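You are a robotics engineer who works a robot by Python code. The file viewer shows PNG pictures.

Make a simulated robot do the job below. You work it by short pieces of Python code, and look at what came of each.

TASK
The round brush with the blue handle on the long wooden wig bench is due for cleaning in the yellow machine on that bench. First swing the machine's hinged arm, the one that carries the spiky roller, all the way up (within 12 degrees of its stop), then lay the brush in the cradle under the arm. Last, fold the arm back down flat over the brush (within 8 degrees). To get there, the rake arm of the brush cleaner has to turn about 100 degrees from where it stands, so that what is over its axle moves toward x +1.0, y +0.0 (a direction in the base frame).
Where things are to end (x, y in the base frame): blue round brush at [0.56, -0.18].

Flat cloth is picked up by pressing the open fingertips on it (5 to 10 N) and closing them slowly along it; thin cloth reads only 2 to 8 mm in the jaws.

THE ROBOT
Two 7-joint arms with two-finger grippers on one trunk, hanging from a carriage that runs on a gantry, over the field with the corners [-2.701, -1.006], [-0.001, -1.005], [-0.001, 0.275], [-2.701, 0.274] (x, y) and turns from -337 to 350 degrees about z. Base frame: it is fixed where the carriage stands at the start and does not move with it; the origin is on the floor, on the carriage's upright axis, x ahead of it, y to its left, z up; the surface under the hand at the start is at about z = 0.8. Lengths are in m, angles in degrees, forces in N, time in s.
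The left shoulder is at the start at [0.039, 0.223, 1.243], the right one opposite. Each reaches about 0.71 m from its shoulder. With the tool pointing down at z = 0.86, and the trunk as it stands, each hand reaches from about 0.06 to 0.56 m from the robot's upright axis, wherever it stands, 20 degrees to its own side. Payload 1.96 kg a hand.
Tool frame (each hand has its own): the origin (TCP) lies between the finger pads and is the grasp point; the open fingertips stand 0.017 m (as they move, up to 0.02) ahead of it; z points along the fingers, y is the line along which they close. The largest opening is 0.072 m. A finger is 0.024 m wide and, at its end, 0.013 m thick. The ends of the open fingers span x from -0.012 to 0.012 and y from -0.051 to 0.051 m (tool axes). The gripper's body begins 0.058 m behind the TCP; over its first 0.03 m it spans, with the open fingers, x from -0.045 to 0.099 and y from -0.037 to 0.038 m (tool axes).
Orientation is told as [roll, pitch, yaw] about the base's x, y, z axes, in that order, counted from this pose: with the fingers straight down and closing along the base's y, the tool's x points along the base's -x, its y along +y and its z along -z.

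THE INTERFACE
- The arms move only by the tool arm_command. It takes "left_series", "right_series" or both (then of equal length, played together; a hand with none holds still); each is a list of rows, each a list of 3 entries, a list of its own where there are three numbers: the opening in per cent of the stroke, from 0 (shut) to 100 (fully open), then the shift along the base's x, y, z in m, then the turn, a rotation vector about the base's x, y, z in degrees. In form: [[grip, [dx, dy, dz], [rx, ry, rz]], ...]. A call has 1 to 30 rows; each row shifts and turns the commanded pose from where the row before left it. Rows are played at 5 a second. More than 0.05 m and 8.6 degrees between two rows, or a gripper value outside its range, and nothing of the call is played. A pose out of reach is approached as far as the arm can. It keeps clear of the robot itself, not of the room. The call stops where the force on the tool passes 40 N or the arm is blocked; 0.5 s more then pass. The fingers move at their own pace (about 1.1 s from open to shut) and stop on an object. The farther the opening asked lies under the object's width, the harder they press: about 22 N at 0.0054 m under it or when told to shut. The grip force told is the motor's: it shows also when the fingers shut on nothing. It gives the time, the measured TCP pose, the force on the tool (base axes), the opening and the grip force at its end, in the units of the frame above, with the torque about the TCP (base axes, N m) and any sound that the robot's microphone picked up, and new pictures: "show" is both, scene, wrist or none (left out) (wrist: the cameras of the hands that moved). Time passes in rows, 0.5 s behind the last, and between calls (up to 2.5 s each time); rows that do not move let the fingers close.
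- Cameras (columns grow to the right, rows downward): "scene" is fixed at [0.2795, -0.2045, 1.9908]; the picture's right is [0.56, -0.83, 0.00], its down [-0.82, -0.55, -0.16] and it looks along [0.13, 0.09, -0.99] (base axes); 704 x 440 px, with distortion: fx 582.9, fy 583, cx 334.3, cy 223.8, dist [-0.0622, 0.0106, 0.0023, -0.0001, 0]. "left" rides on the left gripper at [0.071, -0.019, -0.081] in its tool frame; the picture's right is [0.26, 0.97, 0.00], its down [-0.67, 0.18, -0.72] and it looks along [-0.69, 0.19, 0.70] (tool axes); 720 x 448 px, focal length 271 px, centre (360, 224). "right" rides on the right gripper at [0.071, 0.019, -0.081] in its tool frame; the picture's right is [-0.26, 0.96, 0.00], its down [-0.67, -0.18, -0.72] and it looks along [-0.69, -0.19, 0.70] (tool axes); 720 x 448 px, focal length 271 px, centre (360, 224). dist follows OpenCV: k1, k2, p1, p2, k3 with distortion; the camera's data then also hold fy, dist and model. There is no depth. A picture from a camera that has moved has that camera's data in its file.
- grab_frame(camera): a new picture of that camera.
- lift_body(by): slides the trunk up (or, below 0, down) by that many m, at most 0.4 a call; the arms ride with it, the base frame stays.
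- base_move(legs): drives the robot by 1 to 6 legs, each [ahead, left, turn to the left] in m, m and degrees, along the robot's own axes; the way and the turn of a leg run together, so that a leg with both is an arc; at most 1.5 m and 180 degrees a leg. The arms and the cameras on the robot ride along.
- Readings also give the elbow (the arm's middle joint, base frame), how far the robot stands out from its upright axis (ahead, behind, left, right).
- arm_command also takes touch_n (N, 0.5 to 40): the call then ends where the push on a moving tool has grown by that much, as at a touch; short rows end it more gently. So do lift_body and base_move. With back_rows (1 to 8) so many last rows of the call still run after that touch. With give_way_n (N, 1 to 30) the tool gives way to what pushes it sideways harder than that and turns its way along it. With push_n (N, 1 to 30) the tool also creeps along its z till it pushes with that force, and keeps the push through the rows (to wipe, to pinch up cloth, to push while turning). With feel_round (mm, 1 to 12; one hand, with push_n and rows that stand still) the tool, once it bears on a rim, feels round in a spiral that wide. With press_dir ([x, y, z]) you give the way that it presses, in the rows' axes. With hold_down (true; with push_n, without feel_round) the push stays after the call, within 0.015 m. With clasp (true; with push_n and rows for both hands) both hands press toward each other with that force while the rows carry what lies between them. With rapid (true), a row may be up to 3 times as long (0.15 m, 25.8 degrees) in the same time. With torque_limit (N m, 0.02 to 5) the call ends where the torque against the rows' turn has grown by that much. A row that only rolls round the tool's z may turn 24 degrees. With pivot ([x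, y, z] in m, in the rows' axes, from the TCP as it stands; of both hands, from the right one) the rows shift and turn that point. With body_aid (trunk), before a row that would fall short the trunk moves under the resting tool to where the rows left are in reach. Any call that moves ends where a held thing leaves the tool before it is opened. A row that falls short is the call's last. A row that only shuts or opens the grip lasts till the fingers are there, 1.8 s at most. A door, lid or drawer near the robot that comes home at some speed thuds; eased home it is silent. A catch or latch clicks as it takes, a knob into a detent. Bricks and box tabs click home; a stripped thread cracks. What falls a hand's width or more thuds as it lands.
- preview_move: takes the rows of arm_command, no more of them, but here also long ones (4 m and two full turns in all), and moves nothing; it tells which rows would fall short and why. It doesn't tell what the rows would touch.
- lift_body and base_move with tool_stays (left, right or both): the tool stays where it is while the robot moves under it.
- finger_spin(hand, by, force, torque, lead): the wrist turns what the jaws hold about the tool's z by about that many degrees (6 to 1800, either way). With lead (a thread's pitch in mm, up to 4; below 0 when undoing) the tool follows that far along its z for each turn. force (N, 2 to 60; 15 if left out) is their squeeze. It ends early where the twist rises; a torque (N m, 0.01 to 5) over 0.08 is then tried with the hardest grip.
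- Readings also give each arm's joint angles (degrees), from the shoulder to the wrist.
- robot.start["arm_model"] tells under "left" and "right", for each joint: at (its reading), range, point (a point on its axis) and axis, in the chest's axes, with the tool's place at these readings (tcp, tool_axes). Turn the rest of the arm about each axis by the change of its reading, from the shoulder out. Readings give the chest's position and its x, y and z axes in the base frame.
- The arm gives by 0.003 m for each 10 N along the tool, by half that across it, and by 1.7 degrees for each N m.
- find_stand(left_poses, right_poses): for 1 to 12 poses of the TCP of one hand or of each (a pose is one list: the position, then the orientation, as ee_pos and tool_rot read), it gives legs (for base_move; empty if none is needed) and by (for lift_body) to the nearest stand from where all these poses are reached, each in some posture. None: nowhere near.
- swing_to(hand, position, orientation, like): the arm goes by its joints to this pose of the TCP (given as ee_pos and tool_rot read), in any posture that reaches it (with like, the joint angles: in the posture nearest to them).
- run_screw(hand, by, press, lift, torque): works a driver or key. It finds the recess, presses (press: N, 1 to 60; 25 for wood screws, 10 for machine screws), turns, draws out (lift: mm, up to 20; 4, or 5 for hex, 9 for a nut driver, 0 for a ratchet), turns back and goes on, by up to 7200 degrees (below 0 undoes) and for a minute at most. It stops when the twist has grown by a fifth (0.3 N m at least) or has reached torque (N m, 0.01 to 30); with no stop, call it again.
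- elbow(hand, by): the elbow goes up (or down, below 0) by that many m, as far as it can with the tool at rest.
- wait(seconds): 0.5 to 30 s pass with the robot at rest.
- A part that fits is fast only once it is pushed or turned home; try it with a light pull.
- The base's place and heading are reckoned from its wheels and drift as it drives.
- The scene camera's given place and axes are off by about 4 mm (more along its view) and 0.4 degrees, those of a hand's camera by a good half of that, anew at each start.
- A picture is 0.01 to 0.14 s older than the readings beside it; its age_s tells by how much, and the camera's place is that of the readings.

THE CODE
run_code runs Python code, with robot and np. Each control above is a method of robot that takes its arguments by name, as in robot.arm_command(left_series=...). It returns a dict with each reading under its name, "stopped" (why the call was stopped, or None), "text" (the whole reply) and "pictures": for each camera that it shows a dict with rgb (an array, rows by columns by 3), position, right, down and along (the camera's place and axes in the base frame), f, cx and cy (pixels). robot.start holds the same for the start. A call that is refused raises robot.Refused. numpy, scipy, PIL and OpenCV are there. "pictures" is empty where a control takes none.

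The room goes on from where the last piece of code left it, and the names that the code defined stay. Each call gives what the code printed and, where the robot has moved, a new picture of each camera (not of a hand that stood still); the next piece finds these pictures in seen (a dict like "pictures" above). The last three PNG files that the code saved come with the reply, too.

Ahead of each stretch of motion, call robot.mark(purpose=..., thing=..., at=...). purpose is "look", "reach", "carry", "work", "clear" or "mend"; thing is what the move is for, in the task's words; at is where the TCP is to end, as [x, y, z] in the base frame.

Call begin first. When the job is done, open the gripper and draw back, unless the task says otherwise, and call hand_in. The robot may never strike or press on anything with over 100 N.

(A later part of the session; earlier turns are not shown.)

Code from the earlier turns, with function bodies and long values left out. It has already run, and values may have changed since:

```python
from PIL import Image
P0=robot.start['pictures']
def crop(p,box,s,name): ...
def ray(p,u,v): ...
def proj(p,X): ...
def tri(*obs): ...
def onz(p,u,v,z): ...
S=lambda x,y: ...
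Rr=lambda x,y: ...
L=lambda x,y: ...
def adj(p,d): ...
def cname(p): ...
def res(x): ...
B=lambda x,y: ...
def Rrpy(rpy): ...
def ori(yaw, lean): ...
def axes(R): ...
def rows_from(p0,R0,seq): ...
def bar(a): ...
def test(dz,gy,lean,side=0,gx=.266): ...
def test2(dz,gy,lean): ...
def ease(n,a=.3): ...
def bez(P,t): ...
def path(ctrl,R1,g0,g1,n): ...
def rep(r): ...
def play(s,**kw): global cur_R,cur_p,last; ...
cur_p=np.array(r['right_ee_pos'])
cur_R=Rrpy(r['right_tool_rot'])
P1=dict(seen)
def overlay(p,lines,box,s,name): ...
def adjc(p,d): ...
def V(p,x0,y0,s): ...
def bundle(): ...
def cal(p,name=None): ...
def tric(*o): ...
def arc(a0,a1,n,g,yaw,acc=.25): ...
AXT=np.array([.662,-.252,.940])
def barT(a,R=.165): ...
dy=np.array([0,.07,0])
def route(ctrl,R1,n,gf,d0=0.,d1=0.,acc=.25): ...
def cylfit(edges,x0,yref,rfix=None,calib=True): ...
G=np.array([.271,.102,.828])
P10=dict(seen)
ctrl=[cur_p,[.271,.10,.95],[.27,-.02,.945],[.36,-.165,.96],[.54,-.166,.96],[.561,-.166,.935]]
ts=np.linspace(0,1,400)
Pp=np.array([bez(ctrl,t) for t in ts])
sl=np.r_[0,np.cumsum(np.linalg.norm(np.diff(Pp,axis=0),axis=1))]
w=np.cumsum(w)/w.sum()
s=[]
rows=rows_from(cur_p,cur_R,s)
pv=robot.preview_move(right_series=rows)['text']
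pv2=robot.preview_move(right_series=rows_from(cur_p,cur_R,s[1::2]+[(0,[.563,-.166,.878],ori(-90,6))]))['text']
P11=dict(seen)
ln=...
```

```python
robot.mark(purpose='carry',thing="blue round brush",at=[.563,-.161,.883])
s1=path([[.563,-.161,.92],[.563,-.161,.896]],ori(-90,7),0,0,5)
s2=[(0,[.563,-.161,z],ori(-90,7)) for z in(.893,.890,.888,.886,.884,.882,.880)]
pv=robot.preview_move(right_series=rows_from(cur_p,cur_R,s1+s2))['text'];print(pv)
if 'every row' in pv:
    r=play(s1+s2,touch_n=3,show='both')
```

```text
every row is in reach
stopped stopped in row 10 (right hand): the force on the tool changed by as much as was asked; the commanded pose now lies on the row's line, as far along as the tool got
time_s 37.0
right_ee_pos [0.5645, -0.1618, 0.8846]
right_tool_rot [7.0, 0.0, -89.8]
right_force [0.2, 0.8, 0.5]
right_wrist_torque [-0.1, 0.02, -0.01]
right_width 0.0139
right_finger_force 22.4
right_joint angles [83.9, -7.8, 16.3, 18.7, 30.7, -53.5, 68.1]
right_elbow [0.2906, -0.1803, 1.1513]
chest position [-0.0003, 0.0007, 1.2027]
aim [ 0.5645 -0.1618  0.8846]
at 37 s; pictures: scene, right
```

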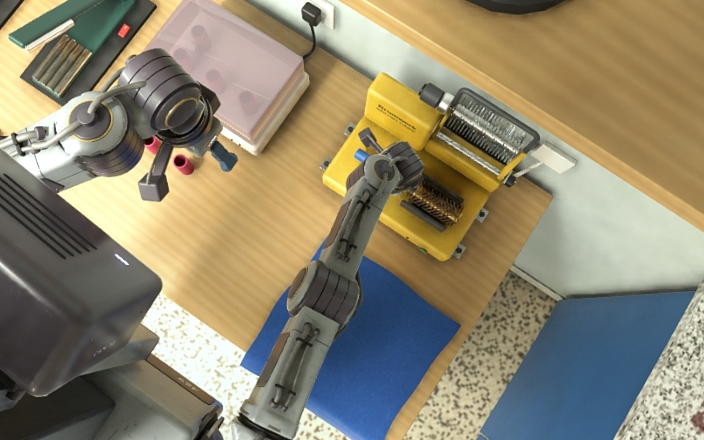

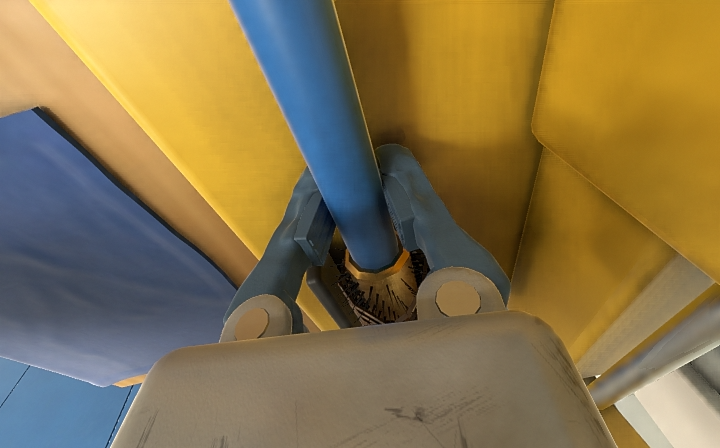

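```python
AXC=np.array([.662,-.251,.9385])
def lean_at(a): return 60-a*.08
def tcp_at(a,depth=.004):
    Q=ori(-90,lean_at(a));t=np.radians(a)
    return AXC+.165*np.array([-np.cos(t),0,np.sin(t)])+depth*axes(Q)[:,2],Q
zt=axes(cur_R)[:,2];p0=cur_p.copy()
robot.mark(purpose='clear',thing="blue round brush",at=list(map(float,p0-zt*.05)))
r=play([(48,p0,cur_R)]+[(48,p0-zt*d,cur_R) for d in(.006,.018,.034,.05)],show='both')
P12=dict(r['pictures'])
Image.fromarray(np.asarray(P12['right']['rgb'],dtype=np.uint8)).save('a.png')
pre,Q=tcp_at(99.5,-.04)
s=route([[.55,-.165,1.02],[.56,-.251,1.16],pre],Q,13,lambda d:48 if d<.05 else 36,0,.02)
for g,q,Q_ in s:print(q.round(3))
pv=robot.preview_move(right_series=rows_from(cur_p,cur_R,s+[(30,*tcp_at(a)) for a in(99.5,80,60,40,20,0)]))['text'];print(pv)
if not r['stopped'] and 'every row' in pv:
    robot.mark(purpose='reach',thing="handle of the brush cleaner's rake arm",at=list(map(float,tcp_at(99.5)[0])))
    r=play(s,show='both')
```

```text
stopped None
time_s 39.2
right_ee_pos [0.5587, -0.1602, 0.9366]
right_tool_rot [7.2, 0.0, -89.8]
right_force [-0.3, -0.4, 0.3]
right_wrist_torque [-0.01, 0.0, 0.03]
right_width 0.0339
right_finger_force 0.0
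right_joint angles [94.7, -4.6, 31.3, 30.1, 48.4, -45.6, 54.0]
right_elbow [0.2981, -0.1888, 1.2013]
chest position [-0.0018, 0.0, 1.2045]
aim [ 0.5584 -0.1618  0.9342]
[ 0.558 -0.162  0.94 ]
[ 0.557 -0.164  0.954]
[ 0.556 -0.168  0.976]
[ 0.557 -0.176  1.002]
[ 0.559 -0.186  1.028]
[ 0.563 -0.197  1.053]
[ 0.569 -0.209  1.077]
[ 0.579 -0.221  1.099]
[ 0.594 -0.234  1.118]
[ 0.617 -0.245  1.13 ]
[ 0.639 -0.25   1.131]
[ 0.652 -0.251  1.128]
[ 0.658 -0.251  1.126]
every row is in reach
stopped None
time_s 42.3
right_ee_pos [0.6582, -0.251, 1.1251]
right_tool_rot [52.3, 0.1, -90.1]
right_force [-0.2, 0.1, 0.6]
right_wrist_torque [0.01, -0.01, 0.01]
right_width 0.0261
right_finger_force 0.0
right_joint angles [116.1, 23.6, 48.6, 58.9, 33.8, -1.6, 46.0]
right_elbow [0.2689, -0.312, 1.2952]
chest position [-0.0018, 0.0, 1.2045]
aim [ 0.6577 -0.251   1.1258]
at 42 s; pictures: scene, right, a.png
```

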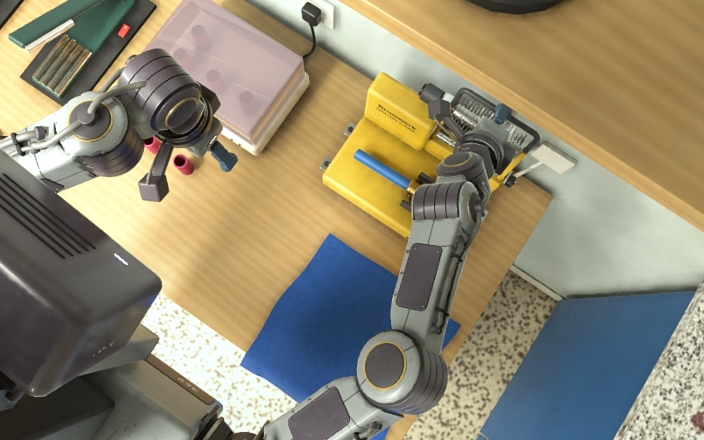

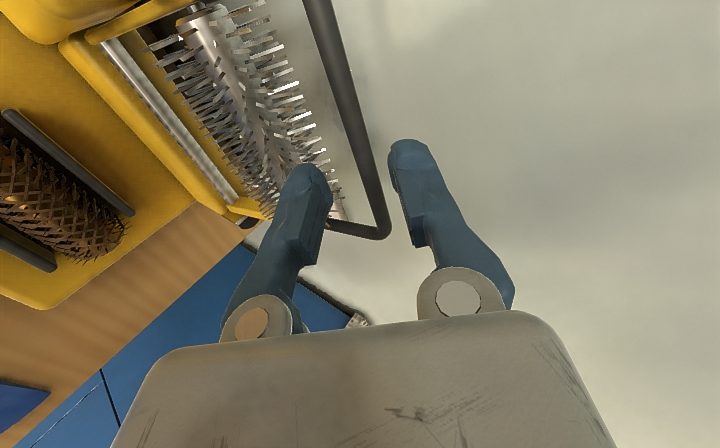

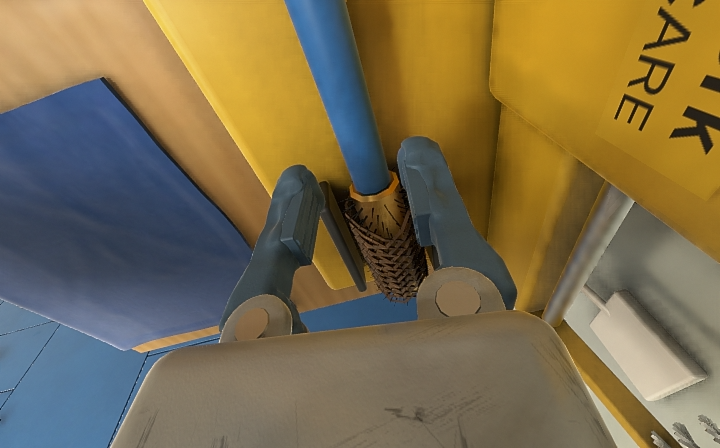

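```python
P13=dict(seen)
for c in P13:P13[c]['name']=c
b=tcp_at(99.5,0)[0]
overlay(cal(P13['right']),[(b-dy,b+dy,(255,0,0)),(AXC-dy,AXC+dy,(255,0,255))],(0,0,460,310),3,'a.png')
overlay(cal(P13['scene']),[([.563,-.183,.888],[.563,-.066,.888],(255,0,0)),([.56,-.18,.888],[.56,-.18,.888],(0,255,0)),(b-dy,b+dy,(255,0,0))],(330,70,560,240),5,'b.png')
```

```text
at 42 s; pictures: a.png, b.png
```

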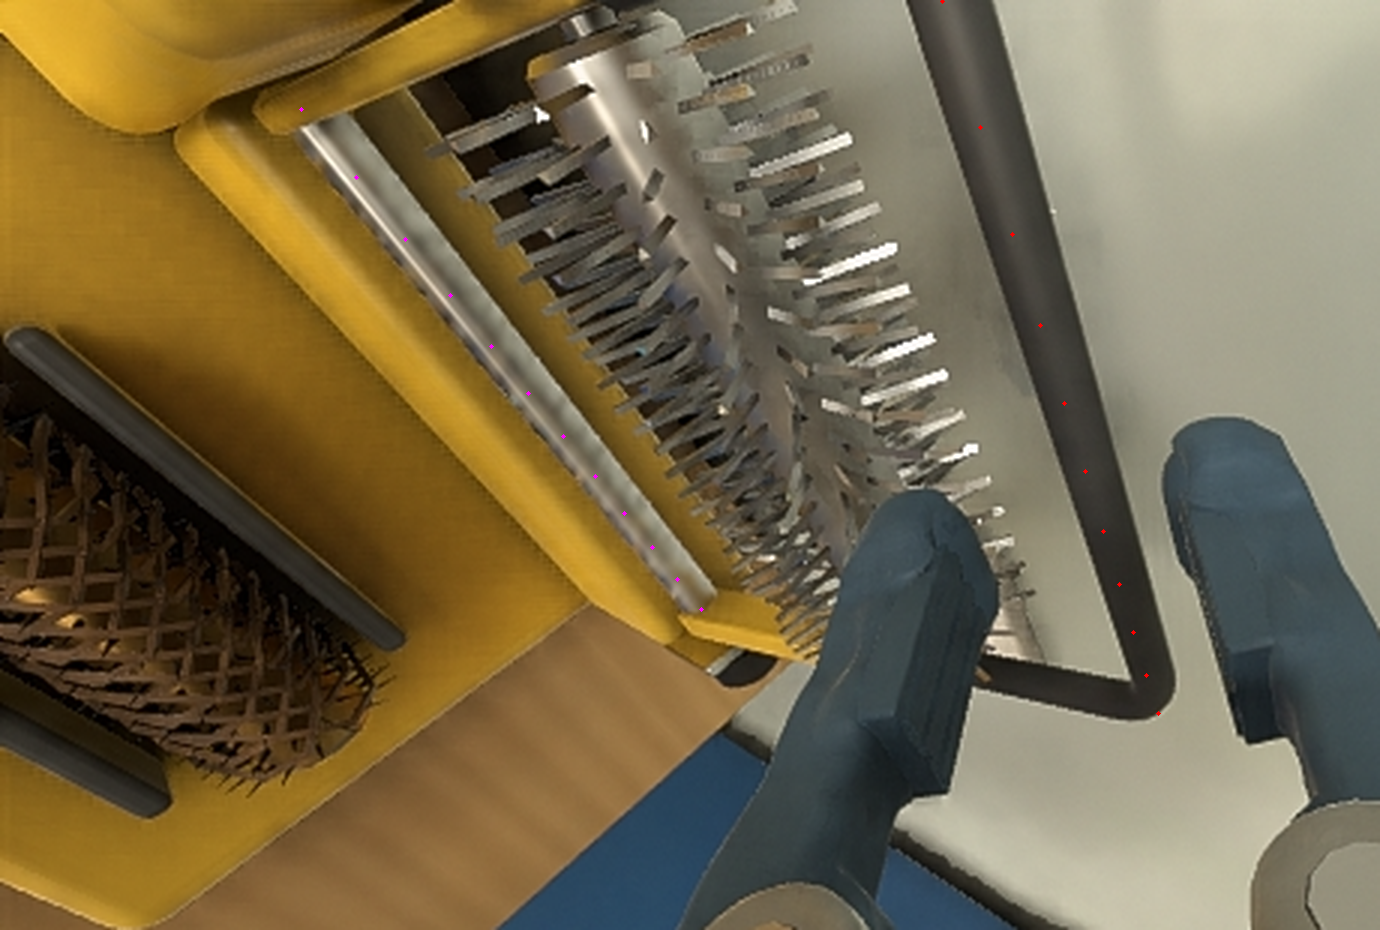

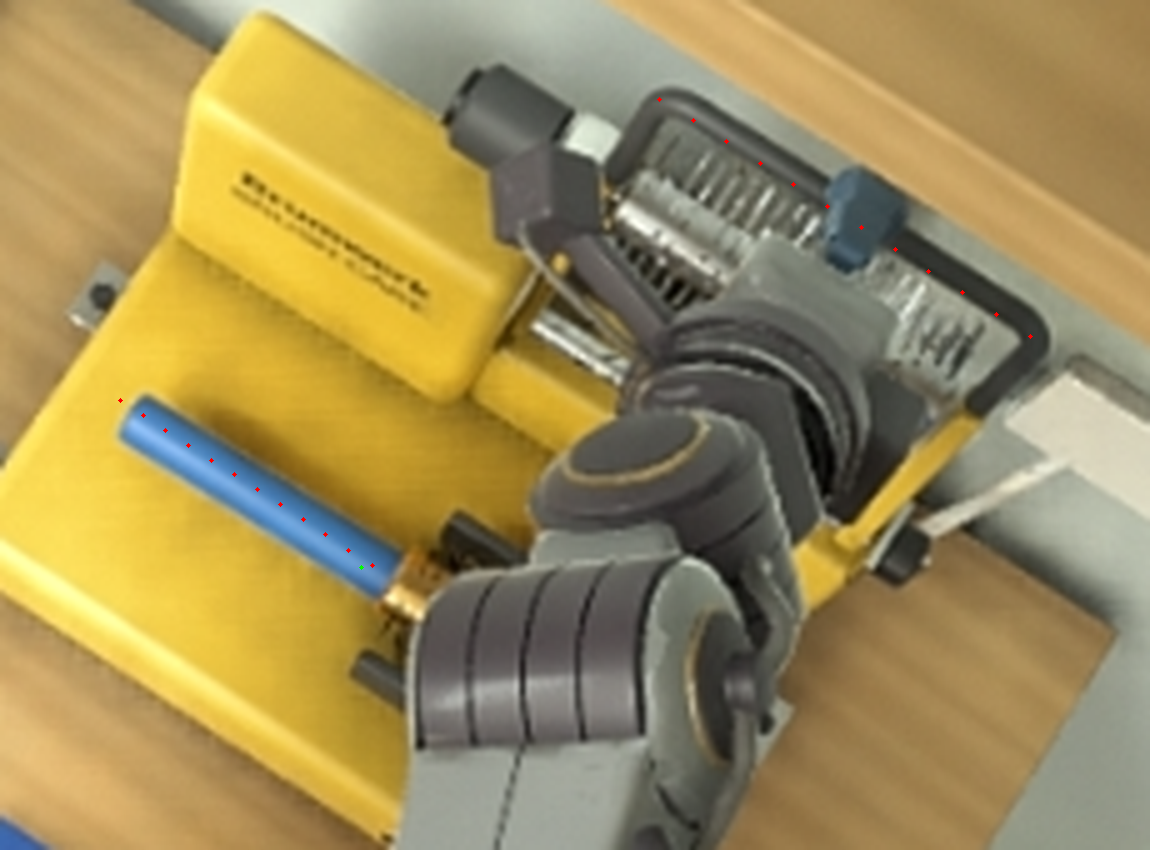

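```python
AXC=np.array([.662,-.251,.9395])
g,Q=tcp_at(99.8,.004)
robot.mark(purpose='reach',thing="handle of the brush cleaner's rake arm",at=list(map(float,g)))
r=play(path([g],Q,30,30,5)+[(4,g,Q)],show='wrist')
Image.fromarray(np.asarray(r['pictures']['right']['rgb'],dtype=np.uint8)).save('a.png')
if not r['stopped'] and np.linalg.norm(r['right_force'])<12:
    robot.mark(purpose='work',thing="rake arm of the brush cleaner",at=list(map(float,tcp_at(0)[0])))
    r=play([(4,*tcp_at(a,.004)) for a in 99.8+(45-99.8)*ease(13,.25)],show='both')
```

```text
stopped None
time_s 44.3
right_ee_pos [0.6924, -0.2511, 1.1002]
right_tool_rot [52.2, 0.4, -90.0]
right_force [-0.4, -1.0, -2.4]
right_wrist_torque [0.03, 0.0, 0.01]
right_width 0.0026
right_finger_force 1.2
right_joint angles [105.5, 14.1, 46.4, 36.1, 29.2, -11.1, 43.9]
right_elbow [0.2936, -0.2668, 1.2556]
chest position [-0.002, 0.0001, 1.2044]
aim [ 0.6932 -0.251   1.0996]
stopped None
time_s 47.4
right_ee_pos [0.5478, -0.2502, 1.0517]
right_tool_rot [56.5, 0.0, -90.2]
right_force [0.0, 0.3, -0.9]
right_wrist_torque [0.01, -0.03, -0.01]
right_width 0.0026
right_finger_force 0.7
right_joint angles [119.8, 44.6, 45.4, 103.7, 29.1, 31.1, 49.4]
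right_elbow [0.222, -0.391, 1.2886]
chest position [-0.0012, 0.0001, 1.2046]
aim [ 0.5487 -0.251   1.054 ]
at 47 s; pictures: scene, right, a.png
```

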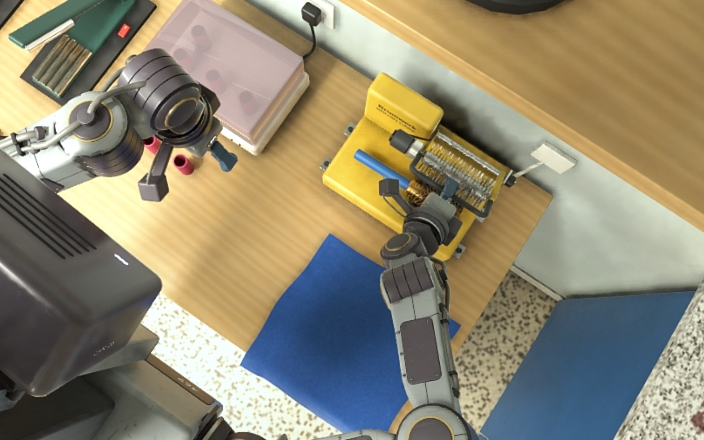

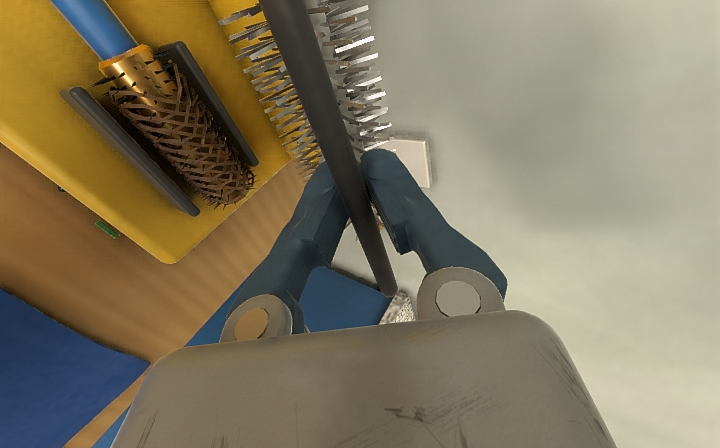

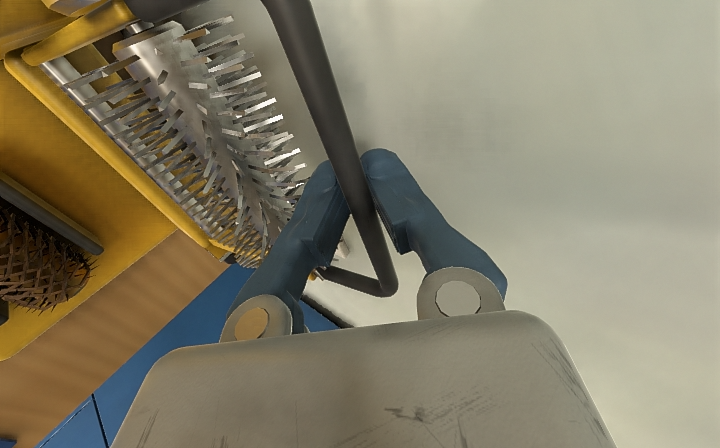

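```python
r=play([(4,*tcp_at(a,.004)) for a in 45+(8-45)*ease(9,.3)],show='wrist')
if not r['stopped'] and np.linalg.norm(r['right_force'])<8:
    r=play([(4,*tcp_at(a,.004)) for a in(6.5,5,3.5,2.2,1.2,.4,-.3,-1)],touch_n=5,show='both')
```

```text
stopped None
time_s 49.7
right_ee_pos [0.5013, -0.2487, 0.9614]
right_tool_rot [59.4, 0.3, -90.3]
right_force [-0.7, 1.4, -1.2]
right_wrist_torque [0.0, 0.01, 0.01]
right_width 0.0026
right_finger_force 0.6
right_joint angles [107.9, 46.9, 34.9, 110.6, 3.0, 47.5, 36.6]
right_elbow [0.2292, -0.4005, 1.2384]
chest position [-0.0012, 0.0002, 1.2045]
aim [ 0.502  -0.251   0.9604]
stopped stopped in row 8 (right hand): the force on the tool changed by as much as was asked; the commanded pose now lies on the row's line, as far along as the tool got
time_s 51.8
right_ee_pos [0.5006, -0.2501, 0.9432]
right_tool_rot [60.3, 0.1, -90.4]
right_force [1.8, 0.3, 1.1]
right_wrist_torque [0.0, -0.01, 0.0]
right_width 0.0026
right_finger_force 1.3
right_joint angles [104.2, 45.0, 32.6, 108.2, -4.5, 48.9, 33.5]
right_elbow [0.2337, -0.3958, 1.2291]
chest position [-0.0008, -0.0, 1.2045]
aim [ 0.5006 -0.2501  0.9432]
at 52 s; pictures: scene, right
```

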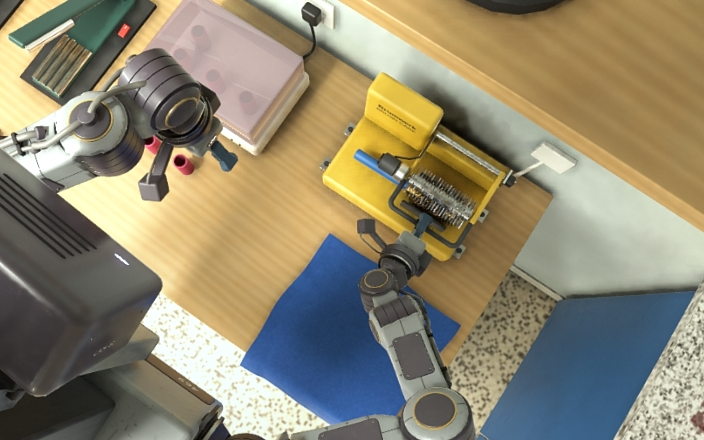

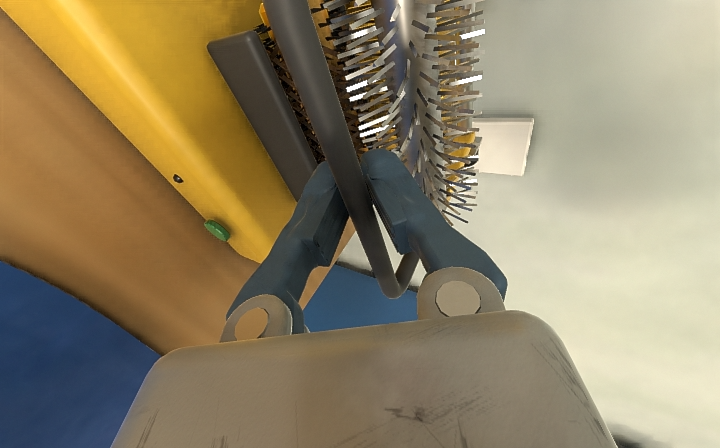

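```python
zt=axes(cur_R)[:,2];p0=cur_p.copy();end=p0-zt*.11+[0,0,.02]
robot.mark(purpose='clear',thing="rake arm of the brush cleaner",at=list(map(float,end)))
s=[(40,p0,cur_R)]+route([p0-zt*.07,end],cur_R,8,lambda d:40 if d<.05 else 100)
pv=robot.preview_move(right_series=rows_from(cur_p,cur_R,s))['text'];print(pv)
r=play(s,show='both')
PF=dict(r['pictures'])
a=np.hstack([np.asarray(P['scene']['rgb'])[90:275,315:530] for P in(P0,PF)])
Image.fromarray(a.astype(np.uint8)).resize((430*4,185*4),Image.LANCZOS).save('a.png')
lf=robot.grab_frame(camera='left')['pictures']['left']
a=np.hstack([np.asarray(P['rgb'])[10:200,40:310] for P in(P1['left'],lf)])
Image.fromarray(a.astype(np.uint8)).resize((540*3,190*3),Image.LANCZOS).save('b.png')
```

```text
every row is in reach
stopped None
time_s 54.5
right_ee_pos [0.4051, -0.2484, 1.019]
right_tool_rot [60.0, 0.0, -90.2]
right_force [-0.8, 0.3, 0.1]
right_wrist_torque [0.02, 0.01, 0.02]
right_width 0.0715
right_finger_force 0.0
right_joint angles [127.1, 63.5, 26.0, 139.2, 10.0, 59.0, 32.6]
right_elbow [0.1555, -0.4487, 1.2603]
chest position [-0.0011, -0.0, 1.2045]
aim [ 0.4051 -0.2495  1.0177]
at 54 s; pictures: scene, right, a.png, b.png
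```

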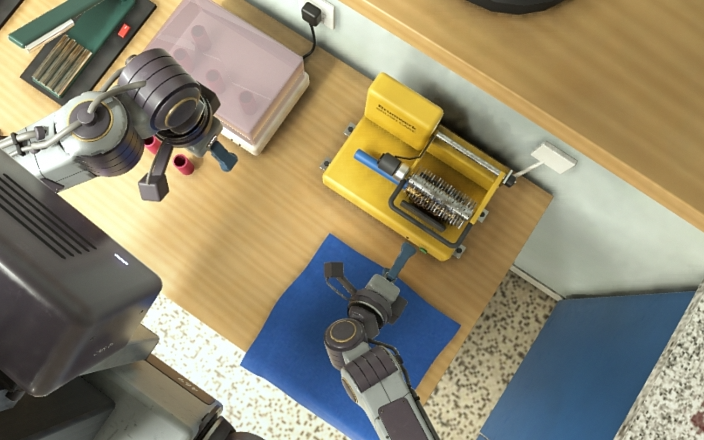

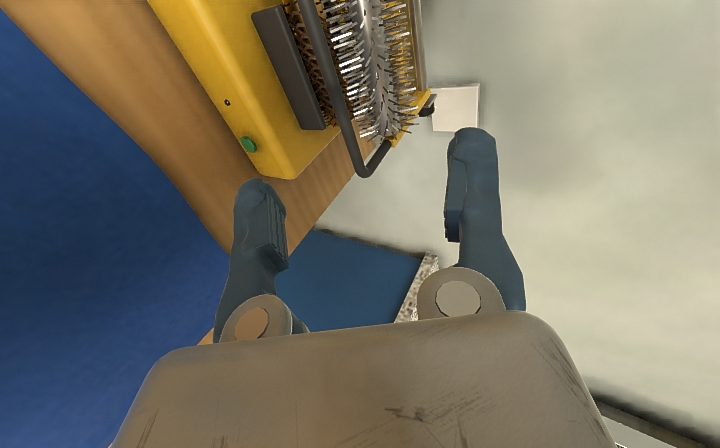

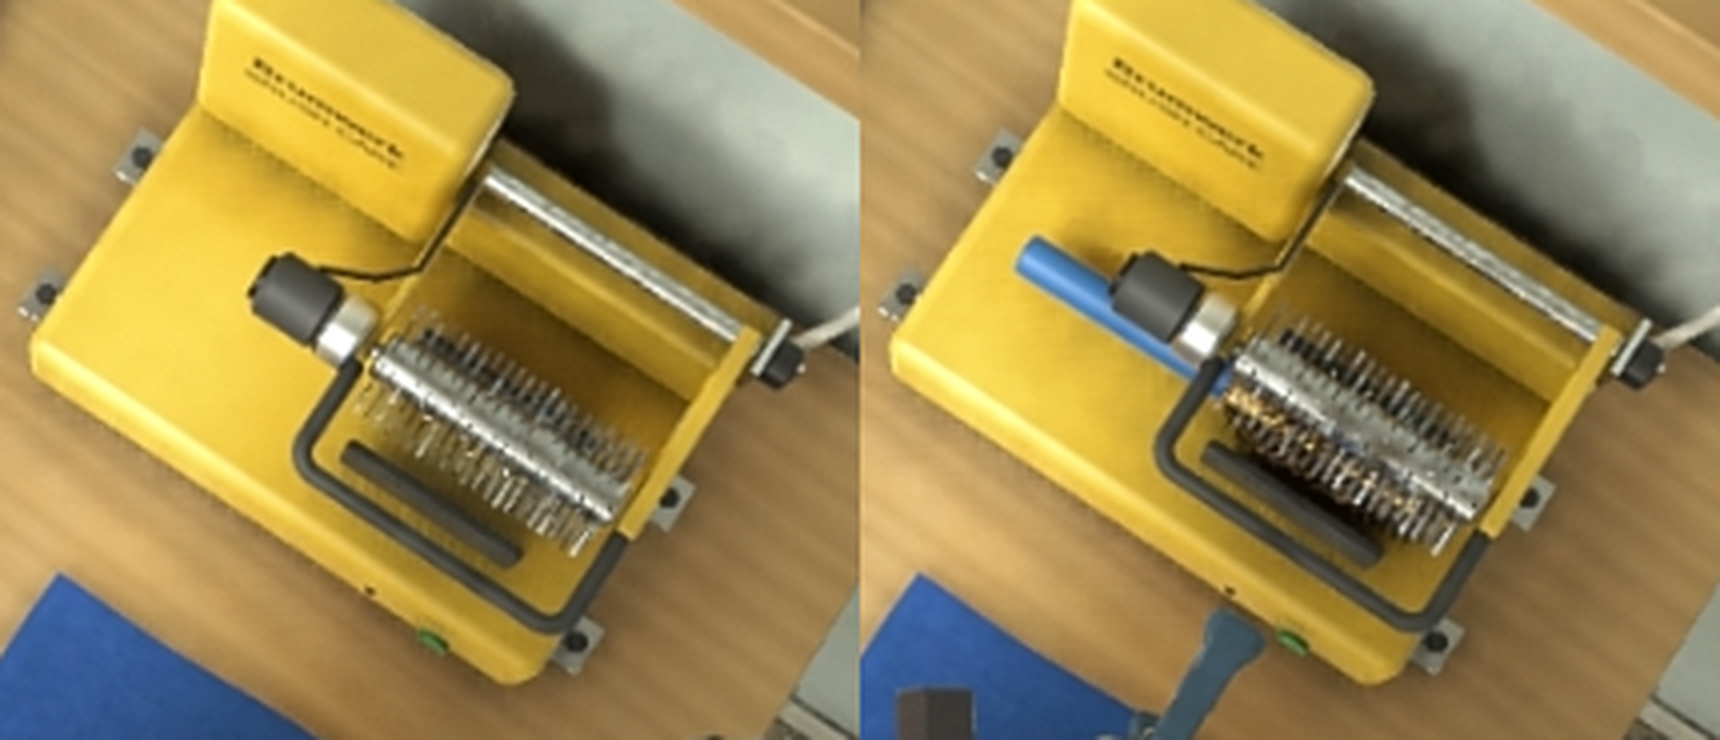

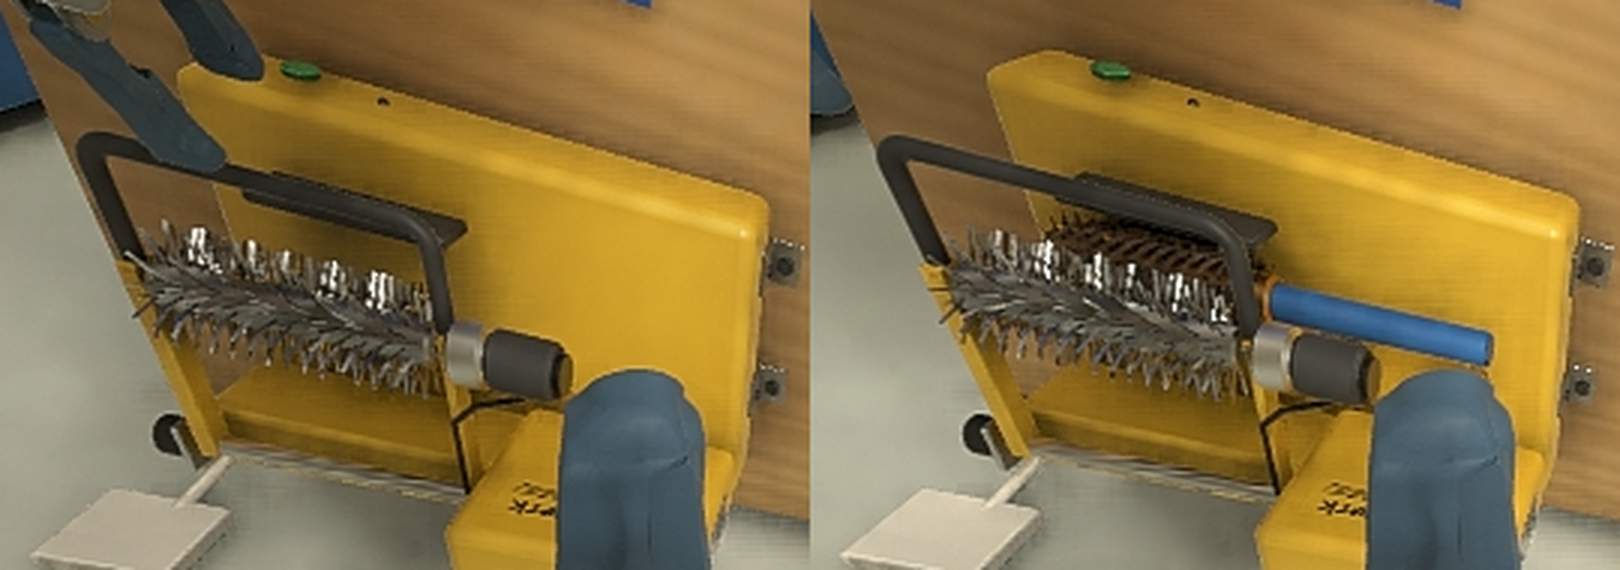

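Request:
hand_in()

```text
Handed in.
```

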